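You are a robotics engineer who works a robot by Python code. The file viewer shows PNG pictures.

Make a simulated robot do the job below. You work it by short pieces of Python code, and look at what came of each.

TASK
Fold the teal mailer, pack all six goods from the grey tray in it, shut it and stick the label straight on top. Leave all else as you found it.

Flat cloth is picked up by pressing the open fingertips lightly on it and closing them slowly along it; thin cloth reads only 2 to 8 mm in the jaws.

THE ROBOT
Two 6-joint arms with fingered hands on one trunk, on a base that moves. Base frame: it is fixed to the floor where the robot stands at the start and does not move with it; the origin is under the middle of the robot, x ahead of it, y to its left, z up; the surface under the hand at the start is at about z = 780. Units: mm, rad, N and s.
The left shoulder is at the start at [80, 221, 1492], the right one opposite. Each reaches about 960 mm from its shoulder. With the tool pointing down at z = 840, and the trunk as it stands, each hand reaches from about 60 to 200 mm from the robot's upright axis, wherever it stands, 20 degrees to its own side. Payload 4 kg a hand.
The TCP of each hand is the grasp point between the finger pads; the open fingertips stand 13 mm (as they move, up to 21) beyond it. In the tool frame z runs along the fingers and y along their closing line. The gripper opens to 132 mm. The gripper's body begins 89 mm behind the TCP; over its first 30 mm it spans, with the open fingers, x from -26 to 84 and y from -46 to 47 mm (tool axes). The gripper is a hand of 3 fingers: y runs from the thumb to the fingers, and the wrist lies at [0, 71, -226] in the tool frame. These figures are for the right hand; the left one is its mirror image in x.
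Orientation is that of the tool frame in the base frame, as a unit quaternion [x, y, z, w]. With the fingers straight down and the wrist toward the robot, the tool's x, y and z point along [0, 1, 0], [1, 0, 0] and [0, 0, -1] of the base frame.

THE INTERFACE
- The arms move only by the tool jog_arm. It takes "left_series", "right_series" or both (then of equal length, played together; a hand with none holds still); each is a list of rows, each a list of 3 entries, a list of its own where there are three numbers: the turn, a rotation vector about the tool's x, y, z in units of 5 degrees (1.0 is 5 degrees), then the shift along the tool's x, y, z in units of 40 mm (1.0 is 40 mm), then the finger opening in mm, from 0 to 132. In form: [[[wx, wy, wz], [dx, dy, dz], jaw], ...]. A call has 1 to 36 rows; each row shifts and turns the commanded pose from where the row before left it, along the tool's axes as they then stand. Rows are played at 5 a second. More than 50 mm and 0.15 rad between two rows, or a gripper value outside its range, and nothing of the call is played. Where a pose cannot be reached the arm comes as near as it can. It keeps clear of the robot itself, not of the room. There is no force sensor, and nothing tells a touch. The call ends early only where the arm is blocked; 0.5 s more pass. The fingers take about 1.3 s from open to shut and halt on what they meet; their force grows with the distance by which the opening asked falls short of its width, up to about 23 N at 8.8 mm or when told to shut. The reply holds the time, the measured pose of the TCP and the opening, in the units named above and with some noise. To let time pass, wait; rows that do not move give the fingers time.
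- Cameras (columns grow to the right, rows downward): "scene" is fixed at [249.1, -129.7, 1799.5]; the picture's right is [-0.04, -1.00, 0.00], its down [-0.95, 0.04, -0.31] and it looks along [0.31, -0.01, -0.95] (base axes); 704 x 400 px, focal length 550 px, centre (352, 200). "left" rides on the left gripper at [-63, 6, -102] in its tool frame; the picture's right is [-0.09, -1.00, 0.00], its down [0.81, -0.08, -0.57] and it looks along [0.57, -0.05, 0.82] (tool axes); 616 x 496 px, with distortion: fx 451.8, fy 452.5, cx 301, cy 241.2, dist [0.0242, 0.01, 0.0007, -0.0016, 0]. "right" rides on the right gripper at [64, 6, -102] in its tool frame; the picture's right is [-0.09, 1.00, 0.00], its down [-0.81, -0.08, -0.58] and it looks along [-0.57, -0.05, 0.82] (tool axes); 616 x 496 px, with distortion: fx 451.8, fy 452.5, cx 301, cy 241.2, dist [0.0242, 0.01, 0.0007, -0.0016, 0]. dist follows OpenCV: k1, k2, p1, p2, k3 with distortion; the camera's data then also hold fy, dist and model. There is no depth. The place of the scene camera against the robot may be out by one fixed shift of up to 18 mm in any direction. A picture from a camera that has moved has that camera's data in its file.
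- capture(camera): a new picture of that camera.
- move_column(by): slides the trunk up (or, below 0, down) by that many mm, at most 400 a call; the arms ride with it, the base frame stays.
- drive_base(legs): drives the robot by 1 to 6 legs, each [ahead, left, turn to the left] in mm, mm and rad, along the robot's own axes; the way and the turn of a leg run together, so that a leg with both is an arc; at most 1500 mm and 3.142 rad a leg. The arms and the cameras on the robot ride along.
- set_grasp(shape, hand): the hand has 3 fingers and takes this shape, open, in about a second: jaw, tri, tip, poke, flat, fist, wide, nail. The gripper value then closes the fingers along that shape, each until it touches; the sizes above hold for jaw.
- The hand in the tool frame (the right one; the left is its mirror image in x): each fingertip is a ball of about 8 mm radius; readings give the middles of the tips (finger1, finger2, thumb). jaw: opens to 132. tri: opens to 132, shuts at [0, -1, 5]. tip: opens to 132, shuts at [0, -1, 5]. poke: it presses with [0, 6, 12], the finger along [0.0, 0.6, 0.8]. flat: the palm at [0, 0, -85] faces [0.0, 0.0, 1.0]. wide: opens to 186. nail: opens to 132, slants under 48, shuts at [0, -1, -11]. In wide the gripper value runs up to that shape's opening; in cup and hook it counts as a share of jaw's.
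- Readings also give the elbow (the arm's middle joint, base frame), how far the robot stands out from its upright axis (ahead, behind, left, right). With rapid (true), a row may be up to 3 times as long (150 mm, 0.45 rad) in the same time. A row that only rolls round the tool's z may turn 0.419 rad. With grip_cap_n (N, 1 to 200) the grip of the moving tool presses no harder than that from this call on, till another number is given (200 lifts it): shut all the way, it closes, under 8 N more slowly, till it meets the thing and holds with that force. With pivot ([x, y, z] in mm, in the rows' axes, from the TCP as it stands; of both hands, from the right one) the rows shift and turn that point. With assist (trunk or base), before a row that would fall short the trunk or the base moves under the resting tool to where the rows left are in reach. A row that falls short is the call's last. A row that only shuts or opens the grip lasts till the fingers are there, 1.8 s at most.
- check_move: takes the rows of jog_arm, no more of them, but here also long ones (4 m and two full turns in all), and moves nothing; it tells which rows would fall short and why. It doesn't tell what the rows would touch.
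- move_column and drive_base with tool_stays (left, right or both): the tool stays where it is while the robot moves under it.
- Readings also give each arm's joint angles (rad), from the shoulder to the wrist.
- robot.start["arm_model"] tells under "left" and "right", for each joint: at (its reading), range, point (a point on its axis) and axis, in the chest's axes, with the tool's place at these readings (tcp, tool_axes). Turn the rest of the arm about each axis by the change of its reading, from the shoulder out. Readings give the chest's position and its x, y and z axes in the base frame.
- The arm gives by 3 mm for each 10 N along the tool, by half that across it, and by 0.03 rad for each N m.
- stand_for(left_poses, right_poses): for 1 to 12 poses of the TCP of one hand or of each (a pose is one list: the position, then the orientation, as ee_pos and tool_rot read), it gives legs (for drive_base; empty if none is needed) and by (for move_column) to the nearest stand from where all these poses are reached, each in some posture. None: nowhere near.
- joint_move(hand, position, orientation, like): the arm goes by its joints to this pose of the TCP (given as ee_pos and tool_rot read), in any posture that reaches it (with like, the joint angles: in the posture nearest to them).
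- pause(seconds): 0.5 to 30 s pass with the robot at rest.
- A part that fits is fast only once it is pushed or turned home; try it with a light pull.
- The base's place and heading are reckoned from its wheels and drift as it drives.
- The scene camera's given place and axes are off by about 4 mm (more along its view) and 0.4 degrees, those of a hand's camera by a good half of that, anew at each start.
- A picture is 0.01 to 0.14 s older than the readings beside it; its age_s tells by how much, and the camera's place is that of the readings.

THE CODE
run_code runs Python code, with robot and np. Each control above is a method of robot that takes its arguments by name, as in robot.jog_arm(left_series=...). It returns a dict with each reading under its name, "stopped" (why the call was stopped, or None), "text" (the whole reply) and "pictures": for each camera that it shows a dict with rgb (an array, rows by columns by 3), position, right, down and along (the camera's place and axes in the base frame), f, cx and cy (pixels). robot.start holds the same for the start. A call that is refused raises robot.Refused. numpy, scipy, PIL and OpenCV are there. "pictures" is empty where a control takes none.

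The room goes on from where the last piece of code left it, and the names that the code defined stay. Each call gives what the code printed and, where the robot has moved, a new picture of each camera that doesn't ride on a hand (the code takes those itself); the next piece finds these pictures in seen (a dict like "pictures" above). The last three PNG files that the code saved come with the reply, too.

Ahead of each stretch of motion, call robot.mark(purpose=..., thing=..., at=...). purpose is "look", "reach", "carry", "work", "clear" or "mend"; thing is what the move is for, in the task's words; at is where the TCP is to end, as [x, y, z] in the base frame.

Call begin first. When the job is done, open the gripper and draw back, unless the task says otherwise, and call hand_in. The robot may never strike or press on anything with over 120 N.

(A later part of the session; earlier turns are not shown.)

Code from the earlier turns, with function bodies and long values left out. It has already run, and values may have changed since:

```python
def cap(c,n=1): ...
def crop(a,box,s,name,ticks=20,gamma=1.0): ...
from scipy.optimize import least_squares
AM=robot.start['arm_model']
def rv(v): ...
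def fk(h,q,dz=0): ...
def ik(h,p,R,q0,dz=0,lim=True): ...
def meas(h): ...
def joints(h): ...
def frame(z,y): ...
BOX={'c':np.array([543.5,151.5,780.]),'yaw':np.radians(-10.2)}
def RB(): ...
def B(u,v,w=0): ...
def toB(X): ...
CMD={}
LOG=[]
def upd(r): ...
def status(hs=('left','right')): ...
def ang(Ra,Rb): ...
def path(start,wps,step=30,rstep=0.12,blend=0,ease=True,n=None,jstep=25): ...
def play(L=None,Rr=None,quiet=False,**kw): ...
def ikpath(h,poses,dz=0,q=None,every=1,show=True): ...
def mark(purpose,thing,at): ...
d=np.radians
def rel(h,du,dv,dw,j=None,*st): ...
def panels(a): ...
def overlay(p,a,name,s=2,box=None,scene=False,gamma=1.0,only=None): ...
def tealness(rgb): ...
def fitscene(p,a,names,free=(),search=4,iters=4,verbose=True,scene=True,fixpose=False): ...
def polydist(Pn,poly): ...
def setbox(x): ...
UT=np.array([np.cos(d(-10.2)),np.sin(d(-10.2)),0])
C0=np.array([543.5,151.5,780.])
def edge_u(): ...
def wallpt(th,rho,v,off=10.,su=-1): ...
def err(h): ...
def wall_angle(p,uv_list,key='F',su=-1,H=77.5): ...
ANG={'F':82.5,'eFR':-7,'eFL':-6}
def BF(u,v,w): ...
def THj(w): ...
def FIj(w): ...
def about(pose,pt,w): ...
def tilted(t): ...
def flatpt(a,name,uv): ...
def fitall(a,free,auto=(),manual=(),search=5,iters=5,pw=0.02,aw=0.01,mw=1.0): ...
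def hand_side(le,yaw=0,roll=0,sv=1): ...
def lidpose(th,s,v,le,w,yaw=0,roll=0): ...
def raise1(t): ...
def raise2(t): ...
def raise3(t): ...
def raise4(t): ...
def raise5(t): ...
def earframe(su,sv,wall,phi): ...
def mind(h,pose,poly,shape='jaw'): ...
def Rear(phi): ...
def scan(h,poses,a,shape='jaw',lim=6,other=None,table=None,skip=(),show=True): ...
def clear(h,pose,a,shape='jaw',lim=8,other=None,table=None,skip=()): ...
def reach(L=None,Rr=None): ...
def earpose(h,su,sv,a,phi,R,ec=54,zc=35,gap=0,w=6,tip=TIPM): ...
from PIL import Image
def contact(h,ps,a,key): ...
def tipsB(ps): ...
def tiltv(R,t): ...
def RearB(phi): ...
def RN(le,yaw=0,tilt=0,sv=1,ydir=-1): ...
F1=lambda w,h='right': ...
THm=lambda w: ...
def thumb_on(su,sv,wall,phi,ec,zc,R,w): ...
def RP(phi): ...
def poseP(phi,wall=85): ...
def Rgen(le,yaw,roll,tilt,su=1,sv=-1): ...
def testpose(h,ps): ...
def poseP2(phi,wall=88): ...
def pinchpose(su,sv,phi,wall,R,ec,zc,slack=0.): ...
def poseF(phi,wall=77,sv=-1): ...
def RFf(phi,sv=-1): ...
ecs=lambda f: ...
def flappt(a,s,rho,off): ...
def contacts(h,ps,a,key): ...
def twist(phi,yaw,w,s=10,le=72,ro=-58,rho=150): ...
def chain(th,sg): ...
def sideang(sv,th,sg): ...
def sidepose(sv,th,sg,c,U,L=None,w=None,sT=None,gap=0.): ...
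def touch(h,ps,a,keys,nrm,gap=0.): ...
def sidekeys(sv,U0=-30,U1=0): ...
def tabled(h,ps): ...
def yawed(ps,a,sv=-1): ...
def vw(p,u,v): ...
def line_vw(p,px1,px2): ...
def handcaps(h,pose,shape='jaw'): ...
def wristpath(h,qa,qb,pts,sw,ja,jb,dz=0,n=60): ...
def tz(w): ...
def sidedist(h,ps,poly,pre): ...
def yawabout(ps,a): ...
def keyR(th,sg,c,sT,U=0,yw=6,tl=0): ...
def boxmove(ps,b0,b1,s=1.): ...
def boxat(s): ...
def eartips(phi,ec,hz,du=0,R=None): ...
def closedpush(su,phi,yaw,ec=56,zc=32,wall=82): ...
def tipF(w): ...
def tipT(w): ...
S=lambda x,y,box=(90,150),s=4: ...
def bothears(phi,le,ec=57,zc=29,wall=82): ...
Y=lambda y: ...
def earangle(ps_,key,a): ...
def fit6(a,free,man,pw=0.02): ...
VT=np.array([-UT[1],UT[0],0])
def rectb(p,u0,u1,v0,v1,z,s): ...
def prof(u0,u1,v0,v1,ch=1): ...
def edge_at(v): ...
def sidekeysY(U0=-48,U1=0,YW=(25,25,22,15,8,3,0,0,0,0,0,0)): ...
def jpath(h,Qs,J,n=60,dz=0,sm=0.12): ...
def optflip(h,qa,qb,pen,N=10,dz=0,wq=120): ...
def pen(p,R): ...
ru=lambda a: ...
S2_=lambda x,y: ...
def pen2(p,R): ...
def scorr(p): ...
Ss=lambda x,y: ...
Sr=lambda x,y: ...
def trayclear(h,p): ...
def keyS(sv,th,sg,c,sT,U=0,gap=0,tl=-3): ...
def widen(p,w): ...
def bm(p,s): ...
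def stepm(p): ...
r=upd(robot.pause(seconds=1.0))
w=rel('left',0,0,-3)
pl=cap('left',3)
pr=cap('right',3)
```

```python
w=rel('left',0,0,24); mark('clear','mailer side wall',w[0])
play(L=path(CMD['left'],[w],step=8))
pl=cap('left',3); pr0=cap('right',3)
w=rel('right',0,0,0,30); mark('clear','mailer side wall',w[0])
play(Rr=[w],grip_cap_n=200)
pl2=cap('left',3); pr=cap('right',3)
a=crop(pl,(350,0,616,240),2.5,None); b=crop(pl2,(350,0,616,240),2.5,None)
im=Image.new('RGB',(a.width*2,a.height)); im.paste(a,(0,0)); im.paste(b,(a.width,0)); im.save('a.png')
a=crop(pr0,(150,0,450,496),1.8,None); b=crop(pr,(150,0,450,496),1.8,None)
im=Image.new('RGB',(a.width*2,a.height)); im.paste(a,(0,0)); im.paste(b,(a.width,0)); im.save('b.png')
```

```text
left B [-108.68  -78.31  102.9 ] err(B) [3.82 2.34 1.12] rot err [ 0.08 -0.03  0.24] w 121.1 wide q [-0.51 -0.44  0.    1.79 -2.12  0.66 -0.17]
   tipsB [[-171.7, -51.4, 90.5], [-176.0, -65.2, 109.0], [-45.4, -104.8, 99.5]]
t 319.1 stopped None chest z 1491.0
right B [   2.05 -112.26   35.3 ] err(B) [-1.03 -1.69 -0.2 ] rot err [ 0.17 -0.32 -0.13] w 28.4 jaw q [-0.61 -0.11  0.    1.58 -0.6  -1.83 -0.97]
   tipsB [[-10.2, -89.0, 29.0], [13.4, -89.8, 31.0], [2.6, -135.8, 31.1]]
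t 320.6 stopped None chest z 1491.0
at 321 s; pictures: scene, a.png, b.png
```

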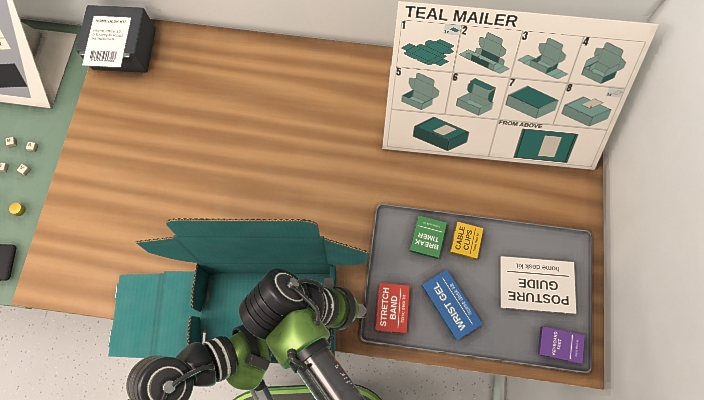

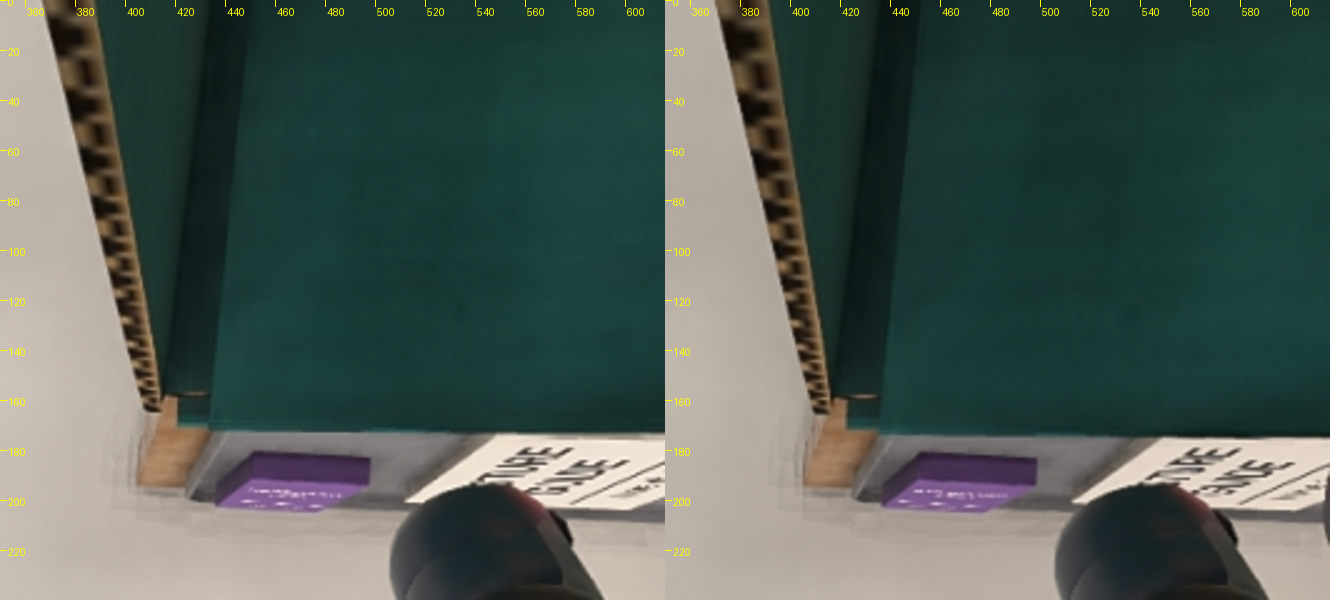

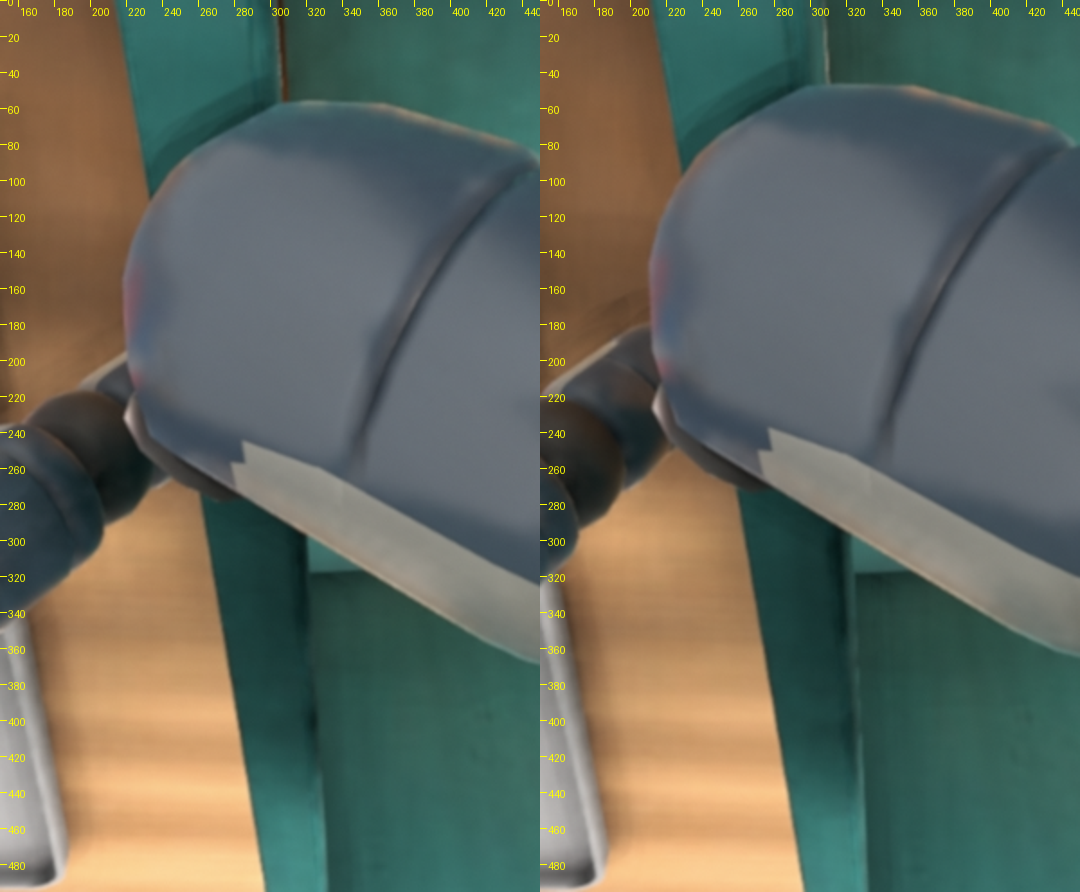

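```python
ps=cap('scene',4)
print(list(panels(ANG).keys()))
a=dict(ANG); a.update(F=88,B=88)
setbox([368,11,-3])
overlay(ps,a,'a.png',3.5,(90,190,400,400),scene=True)
```

```text
['base', 'F', 'eFL', 'eFR', 'B', 'eBL', 'eBR', 'lid', 'dL', 'dR', 'tuck', 'sL', 'rL', 'iL', 'sR', 'rR', 'iR']
at 321 s; pictures: a.png
```

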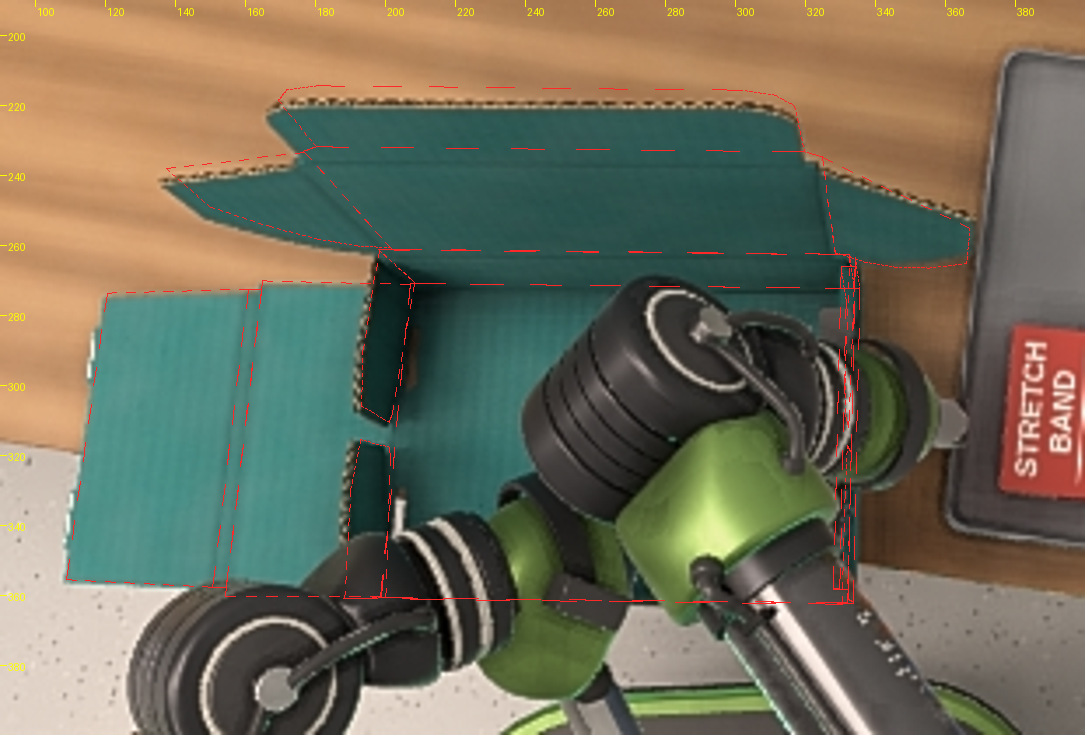

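```python
a.update(B=89.5,lid=-2,dL=0,dR=18)
x,a=fitall(a,['B','lid','dL','dR','tuck','sL'],auto=[(ps,True,['sL','iL','lid','dL','dR','tuck'])],search=5)
setbox(x)
x,a=fitall(a,['B','lid','dL','dR','tuck','sL'],auto=[(ps,True,['sL','iL','lid','dL','dR','tuck'])],search=3)
setbox(x)
overlay(ps,a,'a.png',3.5,(90,190,400,400),scene=True)
overlay(pr,a,'b.png',1.6)
overlay(pl2,a,'c.png',1.6)
status(); print([edge_at(v) for v in (-114,0,114,200,250)])
```

```text
fit [367.8  12.2  -2.4] {'B': 90.4, 'lid': -3.2, 'dL': -1.8, 'dR': 12.8, 'tuck': -1.0, 'sL': 0.7} n 150 rms 0.81 manual []
fit [367.6  11.9  -2.5] {'B': 90.0, 'lid': -2.7, 'dL': -1.4, 'dR': 12.9, 'tuck': -1.1, 'sL': 0.9} n 149 rms 0.73 manual []
left B [-109.25  -82.07  102.4 ] err(B) [3.35 1.98 0.62] rot err [ 0.08 -0.03  0.24] w 121.1 wide q [-0.51 -0.44  0.    1.78 -2.12  0.65 -0.17]
   tipsB [[-172.0, -54.6, 90.0], [-176.5, -68.3, 108.5], [-46.2, -109.2, 99.0]]
right B [   1.63 -116.76   35.3 ] err(B) [-1.04 -1.68 -0.2 ] rot err [ 0.16 -0.32 -0.13] w 28.4 jaw q [-0.61 -0.11  0.    1.58 -0.6  -1.83 -0.97]
   tipsB [[-10.4, -93.3, 29.0], [13.2, -94.5, 31.0], [2.0, -140.3, 31.1]]
t 320.6 stopped None chest z 1491.0
[np.float64(-58.357492638068216), np.float64(-42.84427007935794), np.float64(-27.331047520647637), np.float64(-15.628090151795998), np.float64(-8.824045169905505)]
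at 321 s; pictures: a.png, b.png, c.png
```

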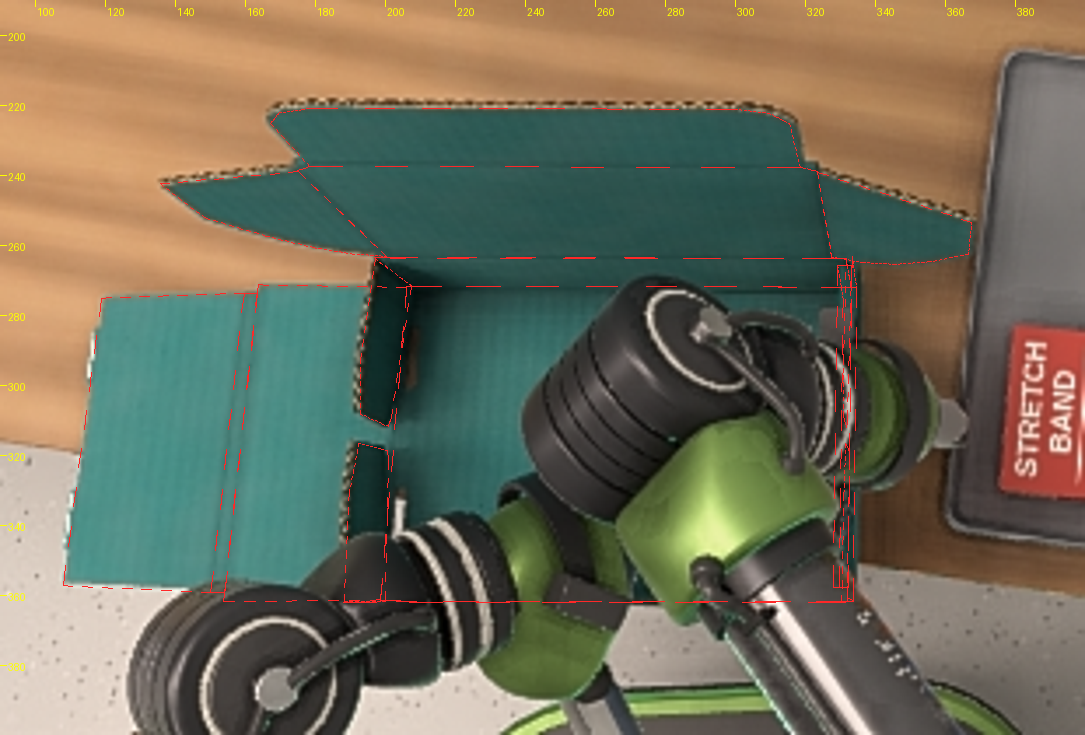

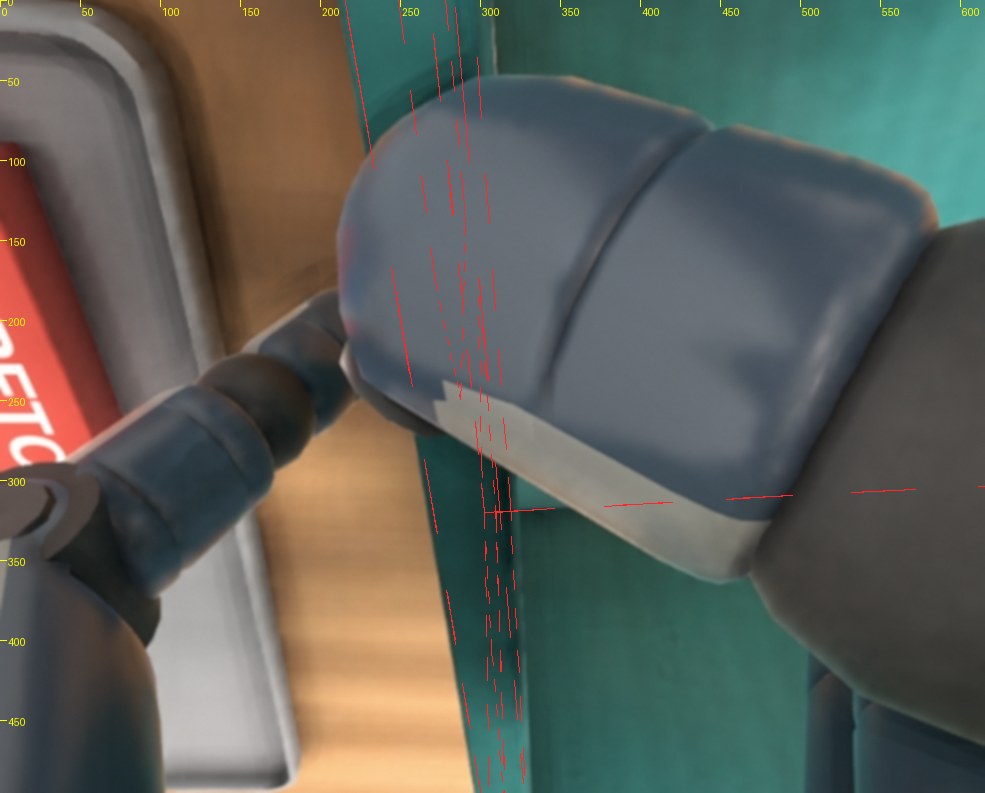

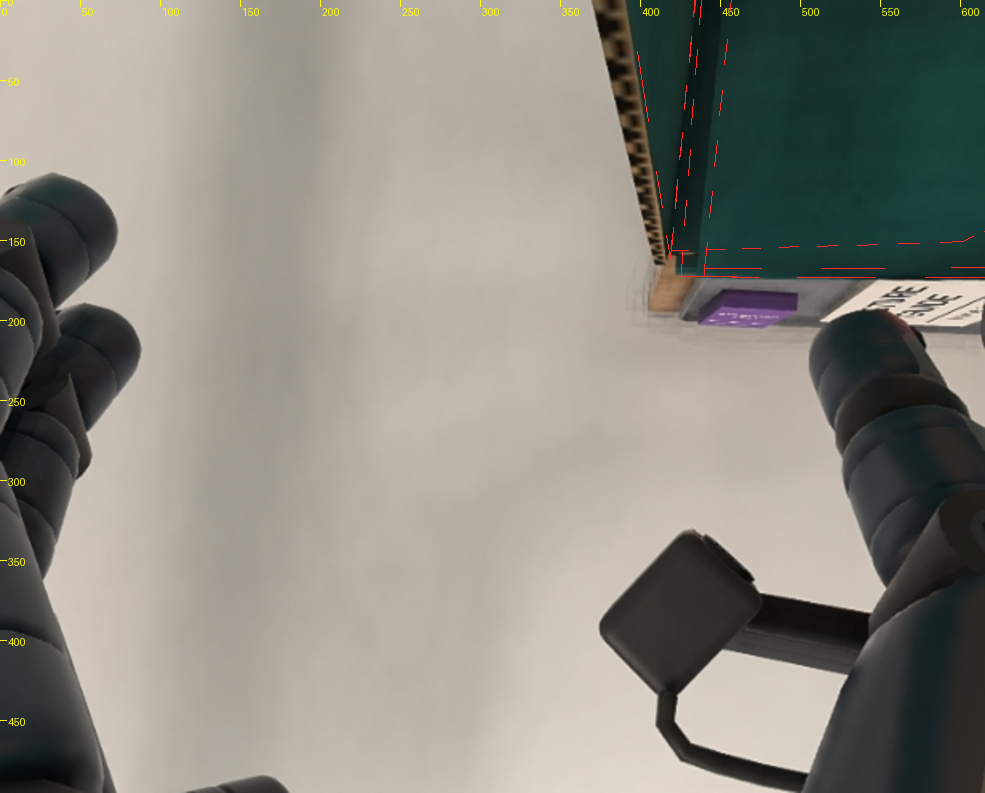

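```python
ANG.update(a); ANG.update(F=89,B=90)
K=sidekeysY(U0=-50,YW=(30,29,24,16,8,3,0,0,0,0,0,0))
for k,p in K: print(k,toB(p[0]),round(p[2],1))
pre=[K[0][1][0]+RB()@np.array([-66,0,-1.]),K[0][1][1],8.]
print(ik('left',pre[0],pre[1],np.array([1.19,0,0,.76,.49,-1.24,-2.56]),0))
```

```text
(0, 0) [-53.88 260.72 -58.15] 8
(8, 6) [-53.76 267.33 -20.57] 8
(20, 15) [-50.26 259.85  28.54] 12
(39, 30) [-44.67 223.22  74.86] 30
(52, 45) [-39.66 185.98  85.07] 52
(64, 58) [-30.71 151.93  85.71] 62
(76, 70) [-20.   127.52  86.41] 60.8
(86, 90) [ -7.5  107.88  79.03] 56.3
(88, 112) [  0.   103.45  67.2 ] 50.4
(89, 135) [ -0.   104.09  54.08] 41.0
(90, 155) [ -0.   107.91  43.93] 29.0
(90, 172) [  0.   113.34  37.65] 16.1
(array([ 1.22,  0.02,  0.  ,  0.75,  0.47, -1.25, -2.57]), np.float64(3.838470436992089e-13))
at 321 s; pictures: none, as the robot has not moved
```

```python
qpre,_=ik('left',pre[0],pre[1],np.array([1.19,0,0,.76,.49,-1.24,-2.56]),0)
ret=rel('left',-4,80,14,90)
La=path(CMD['left'],[ret],step=30)
Qa,E=ikpath('left',La); qa=Qa[-1]
Q=optflip('left',qa,qpre,pen)
Q[1:6,3]+=0.05
print(np.round(Q,2))
J=np.interp(np.arange(len(Q)),[0,4,len(Q)-1],[90,20,8])
Lj,QQ=jpath('left',np.vstack([joints('left'),Q]),np.r_[120,J],n=80,sm=0.08)
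print([list(map(int,toB(p[0]))) for p in Lj[::5]])
scan('left',Lj,ANG,lim=25)
```

```text
left ik err max 0.0 at 3 min [-0.44 -0.51  0.    1.8  -2.09  0.72 -0.41] max [-0.1  -0.45  0.    1.87 -2.04  1.02 -0.22] end [-0.1  -0.51  0.    1.87 -2.04  1.02 -0.41]
[[-0.1  -0.51  0.    1.87 -2.04  1.02 -0.41]
 [ 0.05 -0.44  0.    1.84 -1.89  0.95 -0.55]
 [ 0.37 -0.41  0.    1.72 -1.66  1.01 -0.72]
 [ 0.55 -0.37  0.    1.63 -1.34  0.59 -0.89]
 [ 0.56 -0.37  0.    1.63 -1.09  0.27 -1.12]
 [ 0.65 -0.38  0.    1.63 -0.85  0.02 -1.35]
 [ 0.79 -0.37  0.    1.51 -0.7  -0.24 -1.65]
 [ 0.84 -0.3   0.    1.37 -0.41 -0.43 -1.79]
 [ 0.88 -0.2   0.    1.23 -0.11 -0.65 -1.99]
 [ 0.95 -0.09  0.    1.08  0.13 -0.87 -2.21]
 [ 1.07 -0.03  0.    0.92  0.34 -1.07 -2.41]
 [ 1.22  0.02  0.    0.75  0.47 -1.25 -2.57]]
[[-113, -75, 101], [-104, -33, 109], [-70, 1, 121], [-26, 43, 130], [23, 97, 136], [62, 162, 137], [90, 231, 135], [97, 298, 126], [78, 358, 102], [31, 404, 54], [-21, 423, 0], [-60, 419, -47], [-75, 402, -79], [-83, 375, -99], [-94, 338, -104], [-106, 296, -87]]
left near: [(-10.0, 24, 'thm', 'dL'), (-9.9, 24, 'thd', 'dL'), (0.3, 23, 'thp', 'dL'), (7.6, 21, 'thd', 'lid'), (11.1, 0, 'thd', 'iR'), (11.1, 0, 'thd', 'rR'), (12.4, 20, 'thm', 'lid'), (12.4, 28, 'f1d', 'dL')]
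at 321 s; pictures: none, as the robot has not moved
```

```python
from functools import lru_cache
@lru_cache(None)
def spheres(h,w):
    C=handcaps(h,[np.zeros(3),np.eye(3),float(w)]); P=[];r=[]
    for n,A,Bb,rr in C:
        A=BOX['c']+RB()@A; Bb=BOX['c']+RB()@Bb
        for t in np.linspace(0,1,max(2,int(np.linalg.norm(A-Bb)/25)+1)): P.append(A+(Bb-A)*t); r.append(rr)
    return np.array(P),np.array(r)
def sdbox(X,lo,hi):
    q=np.maximum(np.array(lo)-X,X-np.array(hi)); return np.linalg.norm(np.maximum(q,0),axis=1)+np.minimum(q.max(1),0)
def sdtable(X):
    Y=np.c_[(X-C0)@UT,(X-C0)@VT,X[:,2]-780]; return sdbox(Y,[-191,-900,-200],[600,303,0])
def optjp(h,qa,qb,ja,jb,obst,N=10,dz=0,wq=120,Q0=None,J=None,nfev=30,wp=6,extra=None):
    s=np.linspace(0,1,N+2)[:,None]; Q0=qa+(qb-qa)*s if Q0 is None else np.array(Q0); N=len(Q0)-2; idx=[0,1,3,4,5,6]; sg=1 if h=='left' else -1
    J=np.linspace(ja,jb,N+2) if J is None else J; rng=np.array(AM[h]['range'])
    def mk(x): Q=Q0.copy(); Q[1:-1,idx]+=x.reshape(N,6); return Q
    def f(x):
        Q=mk(x); F=[fk(h,q,dz) for q in Q]; P=np.array([k[0] for k in F])
        r=[np.diff(P,axis=0).ravel(),wq*np.diff(Q,axis=0).ravel(),1.0*np.diff(P,2,axis=0).ravel()]
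        r.append([200*ang(F[i][1],F[i+1][1]) for i in range(N+1)])
        r.append(3000*np.maximum(0,-0.37-1.5*np.maximum(0,0.1-sg*Q[1:-1,0])-Q[1:-1,1]))
        r.append(3000*np.maximum(0,np.maximum(rng[idx,0]+0.08-Q[1:-1][:,idx],Q[1:-1][:,idx]-rng[idx,1]+0.08)).ravel())
        for k,j in zip(F[1:-1],J[1:-1]):
            S_,rr=spheres(h,int(round(j/4)*4)); X=k[0]+S_@k[1].T; r.append(wp*np.maximum(0,-(obst(X)-rr)))
            if extra: r.append(extra(k))
        return np.concatenate([np.ravel(v) for v in r])
    return mk(least_squares(f,np.zeros(N*6),max_nfev=nfev).x),J
def ob1(X):
    Xb=toB(X)
    return np.min([sdtable(X)-28,sdbox(Xb,[-82,-122,0],[82,122,82])-22,sdbox(Xb,[60,-180,70],[90,180,310])-30,sdbox(Xb,[-82,0,-4],[82,280,4])-28],axis=0)
import time; t0=time.time()
Q,J=optjp('left',qa,qpre,0,0,ob1,Q0=Q,J=J); print(time.time()-t0); print(np.round(Q,2))
Lj,QQ=jpath('left',np.vstack([joints('left'),Q]),np.r_[120,J],n=80,sm=0.06)
print([list(map(int,toB(p[0]))) for p in Lj[::5]])
scan('left',Lj,ANG,lim=25); print(min(tabled('left',p) for p in Lj))
```

```text
11.337281465530396
[[-0.1  -0.51  0.    1.87 -2.04  1.02 -0.41]
 [ 0.09 -0.39  0.    1.82 -2.09  1.17 -0.37]
 [ 0.45 -0.37  0.    1.74 -1.95  1.27 -0.47]
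 [ 0.77 -0.37  0.    1.62 -1.81  1.21 -0.64]
 [ 1.02 -0.37  0.    1.49 -1.64  1.07 -0.81]
 [ 1.15 -0.37  0.    1.36 -1.41  0.86 -1.01]
 [ 1.07 -0.37  0.    1.22 -0.99  0.56 -1.29]
 [ 0.85 -0.37  0.    1.22 -0.46  0.15 -1.59]
 [ 0.81 -0.35  0.    1.29 -0.01 -0.28 -1.92]
 [ 0.93 -0.26  0.    1.25  0.26 -0.69 -2.23]
 [ 1.12 -0.13  0.    1.05  0.43 -1.03 -2.42]
 [ 1.22  0.02  0.    0.75  0.47 -1.25 -2.57]]
[[-113, -72, 101], [-103, -21, 109], [-76, 27, 117], [-44, 84, 119], [-24, 142, 109], [-10, 213, 87], [-8, 288, 57], [-19, 338, 23], [-30, 359, -6], [-39, 367, -32], [-46, 368, -52], [-54, 360, -70], [-63, 346, -83], [-74, 327, -90], [-87, 305, -89], [-104, 281, -78]]
left near: [(12.5, 0, 'thd', 'iR'), (12.5, 0, 'thd', 'rR'), (17.1, 18, 'f2d', 'eFL'), (17.3, 0, 'thd', 'sR'), (19.1, 17, 'f2d', 'F'), (19.6, 0, 'thd', 'eFR'), (21.1, 0, 'cam', 'F'), (21.3, 33, 'f2m', 'iL')]
(15.4, 'thd')
at 321 s; pictures: none, as the robot has not moved
```

```python
def sdtable(X):
    Y=np.c_[(X-C0)@UT,(X-C0)@VT,X[:,2]-780]; return sdbox(Y,[-191,-900,-200],[600,1200,0])
def mind(h,poses,ob):
    o=[]
    for p in poses:
        S_,rr=spheres(h,int(round(p[2]/4)*4)); o.append((ob(p[0]+S_@p[1].T)-rr).min())
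    return round(float(min(o)),1),int(np.argmin(o))
print(mind('left',Lj,sdtable))
L=path(CMD['left'],Lj,step=42,rstep=0.135,jstep=25)
print(len(L))
cr,R=CMD['right'][0],CMD['right'][1]; z=np.array([0,0,1.]); Rz=lambda a:rv([0,0,d(a)])
RH=RB()@frame([0,0,-1],[-1,0,0])
Rr=path(CMD['right'],[[cr+40*z,Rz(12)@ru(7)@R,36],[B(-2,-113,110),Rz(30)@ru(10)@R,45],[B(0,-60,112),Rz(-25)@ru(4)@RH,70],[B(4,-35,75),RH,88],[B(4,-35,24),RH,88],[B(4,-35,7.5),RH,88,8]],step=30,blend=0.7)
Rr=[CMD['right']]*2+Rr
print(len(Rr))
scan('right',Rr,ANG,lim=12,other=('left',L)); scan('left',L,ANG,lim=16)
Qr,_=ikpath('right',Rr); Ql,_=ikpath('left',L); print(np.round(Ql[:,:2].T,2))
print(reach(L,Rr))
print([ (i,list(map(int,toB(p[0])))) for i,p in enumerate(Rr)])
```

```text
(15.5, 37)
31
21
right near: [(-8.5, 20, 'thd', 'base'), (-8.3, 20, 'f1d', 'base'), (-8.3, 20, 'f2d', 'base'), (7.0, 20, 'f1m', 'base'), (7.0, 20, 'f2m', 'base'), (8.0, 20, 'thm', 'base'), (8.5, 17, 'thp', 'lid'), (8.5, 18, 'thp', 'B')]
left near: []
right ik err max 0.0 at 16 min [-0.74 -0.24  0.    1.55 -0.63 -1.83 -2.21] max [-0.51 -0.1   0.    1.93 -0.53 -0.94 -0.98] end [-0.74 -0.17  0.    1.55 -0.6  -0.94 -2.11]
left ik err max 0.0 at 27 min [-0.41 -0.47  0.    0.75 -2.1  -1.25 -2.57] max [ 1.22  0.02  0.    1.83  0.47  1.24 -0.23] end [ 1.22  0.02  0.    0.75  0.47 -1.25 -2.57]
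[[-0.41 -0.21 -0.02  0.15  0.32  0.46  0.59  0.7   0.8   0.88  0.95  1.02  1.06  1.1   1.11  1.1   1.05  0.98  0.9   0.85  0.83  0.83  0.85  0.89  0.94  1.    1.05  1.11  1.16  1.2   1.22]
 [-0.45 -0.47 -0.44 -0.41 -0.38 -0.38 -0.37 -0.37 -0.37 -0.37 -0.37 -0.37 -0.37 -0.37 -0.37 -0.37 -0.37 -0.37 -0.37 -0.37 -0.36 -0.34 -0.32 -0.29 -0.26 -0.21 -0.17 -0.12 -0.07 -0.01  0.02]]
True
[(0, [2, -115, 35]), (1, [2, -115, 35]), (2, [2, -115, 44]), (3, [2, -115, 63]), (4, [1, -114, 80]), (5, [0, -114, 92]), (6, [-1, -112, 104]), (7, [-1, -106, 110]), (8, [-1, -96, 110]), (9, [-1, -87, 110]), (10, [0, -77, 111]), (11, [0, -67, 111]), (12, [0, -58, 108]), (13, [1, -51, 99]), (14, [2, -45, 90]), (15, [3, -38, 80]), (16, [3, -35, 61]), (17, [3, -35, 35]), (18, [3, -35, 19]), (19, [3, -35, 11]), (20, [3, -35, 7])]
at 321 s; pictures: scene
```

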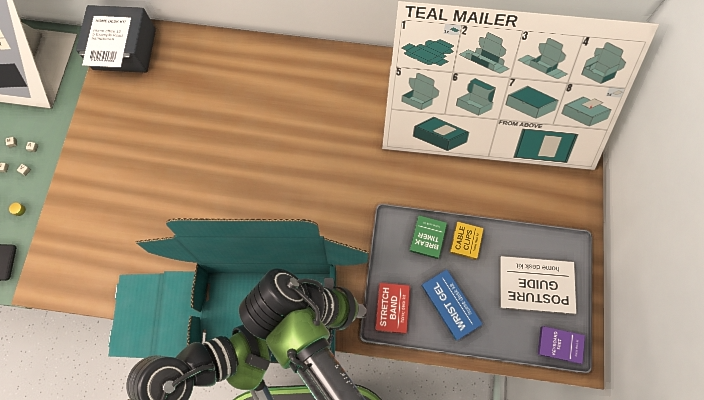

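```python
Rr=path(CMD['right'],[[cr+40*z,Rz(12)@ru(7)@R,36],[B(-2,-113,110),Rz(30)@ru(10)@R,45],[B(0,-60,112),Rz(-25)@ru(4)@RH,66],[B(6,-35,75),RH,80],[B(6,-35,24),RH,80],[B(6,-35,7.5),RH,80,8]],step=30,blend=0.7)
Rr=[CMD['right']]*2+Rr
scan('right',Rr,ANG,lim=12,other=('left',L),skip=('base',))
mark('reach','mailer left side panel',pre[0])
play(L,Rr)
pl=cap('left',3); pr=cap('right',3); ps=cap('scene',3)
overlay(pl,ANG,'a.png',1.6); overlay(pr,ANG,'b.png',1.6); overlay(ps,ANG,'c.png',3.5,(90,190,400,400),scene=True)
```

```text
right near: [(6.5, 17, 'thp', 'lid'), (6.5, 18, 'thp', 'B'), (8.5, 17, 'thm', 'lid'), (8.5, 18, 'thm', 'B'), (9.1, 0, 'thd', 'sR'), (10.4, 5, 'thd', 'rR'), (11.4, 0, 'f1d', 'iR'), (11.8, 0, 'f2d', 'iR')]
left B [-118.74  261.24  -60.8 ] err(B) [ 1.14  0.52 -1.65] rot err [ 0.31 -0.02  0.13] w 9.2 wide q [ 1.22  0.02  0.    0.74  0.48 -1.24 -2.58]
   tipsB [[-125.1, 248.2, -51.8], [-104.4, 260.7, -50.4], [-119.2, 261.3, -75.5]]
right B [  6.66 -35.37  16.5 ] err(B) [ 0.66 -0.37  9.  ] rot err [0.07 0.57 0.02] w 79.8 jaw q [-0.73 -0.18  0.    1.59 -0.57 -0.96 -2.14]
   tipsB [[-40.7, -47.4, 12.5], [-41.3, -22.8, 12.7], [56.1, -35.0, 11.5]]
t 328.0 stopped None chest z 1491.6
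at 328 s; pictures: scene, a.png, b.png, c.png
```

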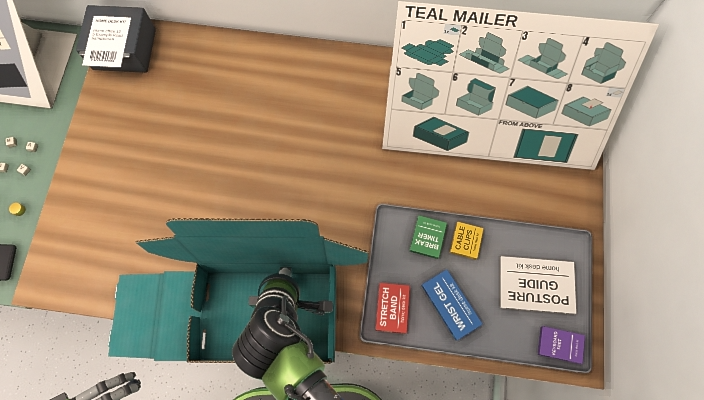

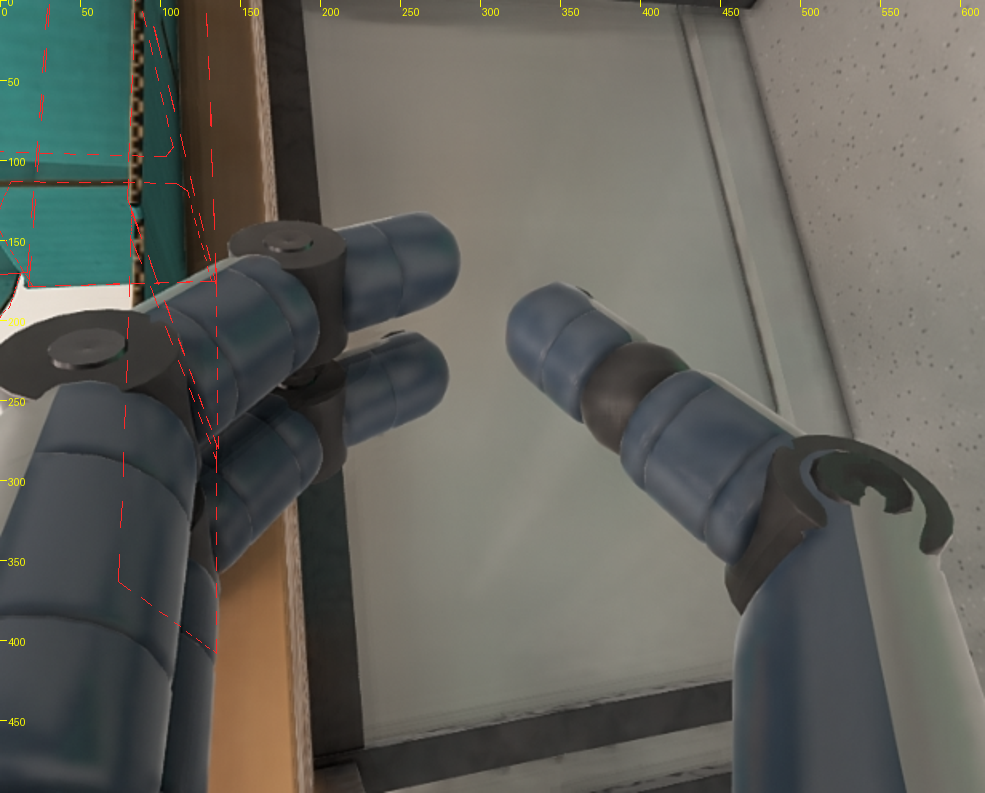

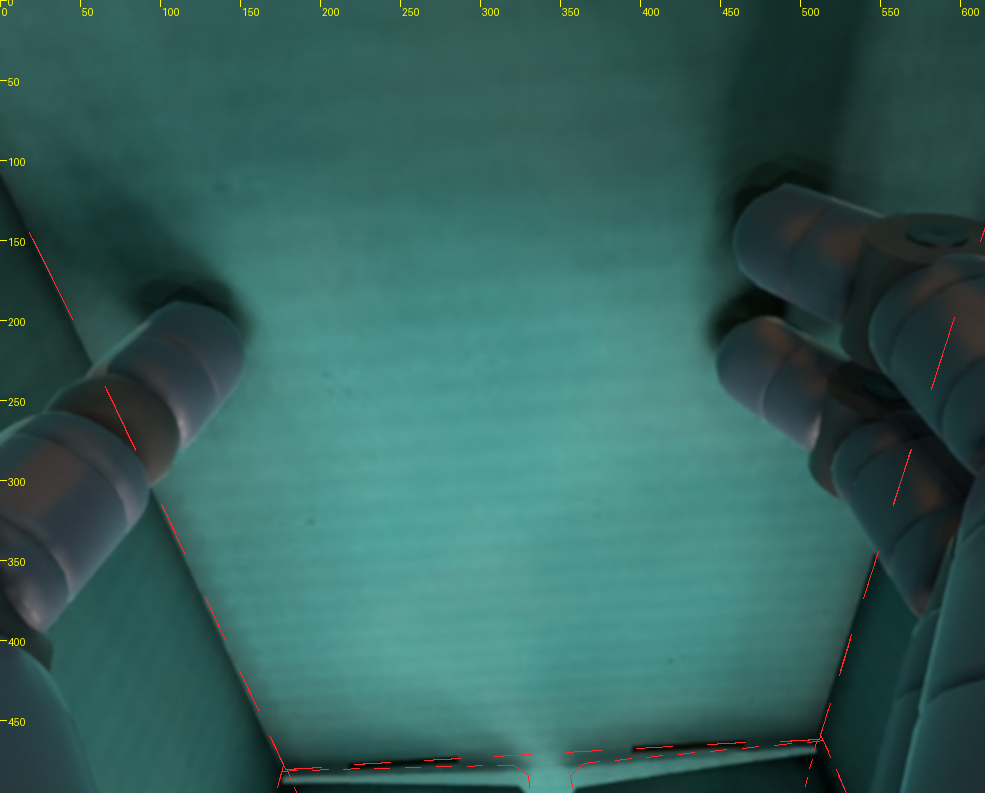

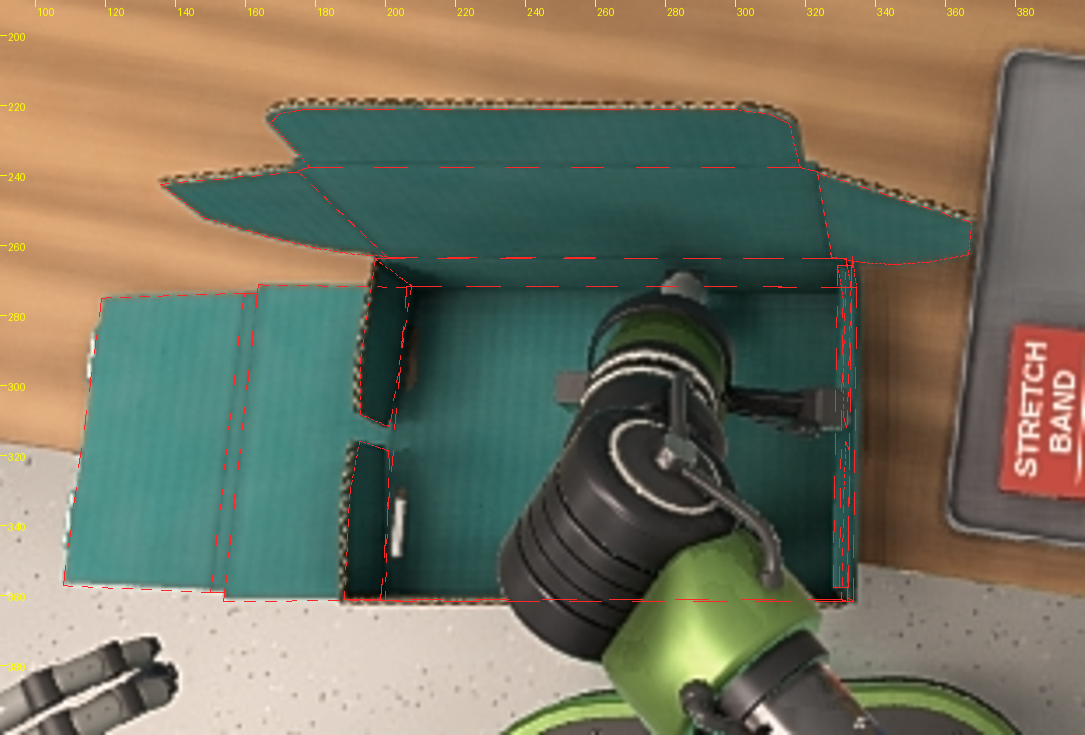

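```python
hold=[meas('right')[0],CMD['right'][1],80]
for k,p in K:
    aa=dict(ANG,**sideang(1,*k))
    print(k,clear('left',p,aa,lim=6,other=('right',hold))[:5],tabled('left',p))
Lw=path(CMD['left'],[p for k,p in K[:8]],step=20,rstep=0.09,blend=0.5)
print(len(Lw)); Ql,_=ikpath('left',Lw); print(reach(Lw,None)); print(mind('left',Lw,sdtable))
print(np.round(Ql[::3],2))
```

```text
(0, 0) [(0.0, 'f2p', 'iL'), (2.0, 'f2m', 'iL'), (4.8, 'f1p', 'iL')] (23.6, 'f1d')
(8, 6) [(0.0, 'f2m', 'iL'), (1.7, 'f2p', 'iL')] (24.3, 'f1d')
(20, 15) [(-0.0, 'f2m', 'iL'), (1.7, 'f2d', 'iL'), (5.6, 'f1m', 'iL')] (34.8, 'thd')
(39, 30) [(-0.0, 'f2d', 'iL'), (4.3, 'f2m', 'iL')] (50.3, 'thm')
(52, 45) [(-1.7, 'f2d', 'iL'), (1.7, 'f1d', 'iL')] (43.7, 'thp')
(64, 58) [(-0.5, 'f2d', 'iL'), (0.5, 'f1d', 'iL'), (3.5, 'thd', 'sL')] (34.0, 'thp')
(76, 70) [(-0.0, 'f1d', 'iL'), (-0.0, 'f2d', 'iL'), (0.4, 'thd', 'sL')] (40.8, 'thd')
(86, 90) [(0.0, 'f1d', 'iL'), (0.0, 'f2d', 'iL'), (0.3, 'thd', 'sL'), (3.0, 'thd', 'eFL')] (43.1, 'thd')
(88, 112) [(0.0, 'f1d', 'iL'), (0.0, 'f2d', 'iL'), (0.2, 'thd', 'sL'), (1.4, 'thd', 'eBL'), (2.9, 'thd', 'eFL')] (38.6, 'thd')
(89, 135) [(-0.0, 'f1d', 'iL'), (-0.0, 'f2d', 'iL'), (0.1, 'thd', 'sL'), (0.6, 'thd', 'eBL'), (2.0, 'thd', 'eFL')] (31.8, 'thd')
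(90, 155) [(-0.0, 'f1d', 'iL'), (-0.0, 'f2d', 'iL'), (0.0, 'thd', 'eBL'), (0.1, 'thd', 'sL'), (1.4, 'thd', 'eFL')] (26.0, 'thd')
(90, 172) [(-10.8, 'wrist', 'Owrist'), (0.0, 'f1d', 'iL'), (0.0, 'f2d', 'iL'), (-0.0, 'thd', 'eBL'), (0.0, 'thd', 'sL')] (23.0, 'thd')
23
left ik err max 0.0 at 10 min [-0.04 -0.23  0.    0.66 -0.01 -1.65 -2.54] max [ 1.17  0.09  0.    1.79  0.59 -1.18 -1.57] end [-0.04 -0.23  0.    1.79 -0.01 -1.57 -1.57]
True
(23.8, 5)
[[ 1.17  0.03  0.    0.73  0.5  -1.23 -2.54]
 [ 0.99  0.09  0.    0.67  0.59 -1.18 -2.43]
 [ 0.97 -0.04  0.    1.05  0.54 -1.41 -2.31]
 [ 0.87 -0.1   0.    1.29  0.54 -1.58 -2.24]
 [ 0.68 -0.13  0.    1.41  0.55 -1.65 -2.19]
 [ 0.45 -0.16  0.    1.5   0.5  -1.61 -2.07]
 [ 0.23 -0.21  0.    1.68  0.29 -1.56 -1.86]
 [ 0.   -0.23  0.    1.78  0.03 -1.56 -1.62]]
at 328 s; pictures: scene
```

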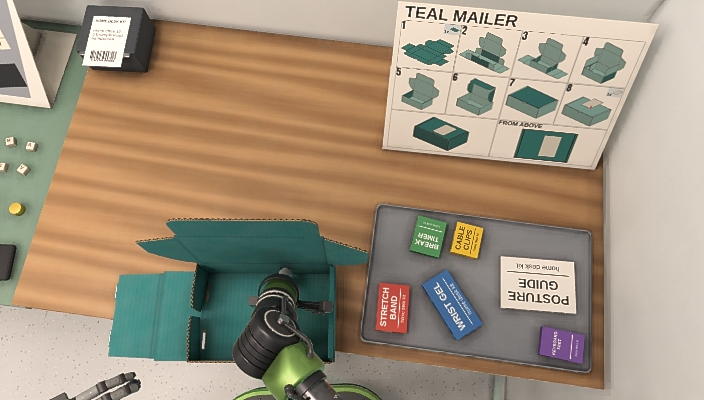

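```python
mark('work','mailer left side wall, fold up and roll over',K[7][1][0])
play(L=Lw)
pl=cap('left',3); pr=cap('right',3); ps=cap('scene',3)
aa=dict(ANG,**sideang(1,86,90)); aa.update(eFL=89,eBL=89)
overlay(pl,aa,'a.png',1.6); overlay(pr,aa,'b.png',1.6); overlay(ps,aa,'c.png',3.5,(90,190,400,400),scene=True); status(['right'])
```

```text
left B [ -5.29 108.05  79.6 ] err(B) [2.21 0.17 0.57] rot err [-0.08 -0.41 -0.08] w 57.3 wide q [-0.04 -0.24  0.    1.8  -0.01 -1.55 -1.57]
   tipsB [[-18.0, 75.3, 99.0], [7.4, 76.6, 98.9], [-5.4, 134.4, 53.0]]
t 333.1 stopped None chest z 1491.6
right B [  6.75 -35.17  16.3 ] err(B) [ 0.75 -0.17  8.8 ] rot err [-0.08 -0.08  0.18] w 78.6 jaw q [-0.74 -0.18  0.    1.59 -0.59 -0.95 -2.13]
   tipsB [[-40.5, -47.3, 11.7], [-41.3, -23.1, 12.5], [56.3, -34.6, 11.9]]
t 333.1 stopped None chest z 1491.6
at 333 s; pictures: scene, a.png, b.png, c.png
```

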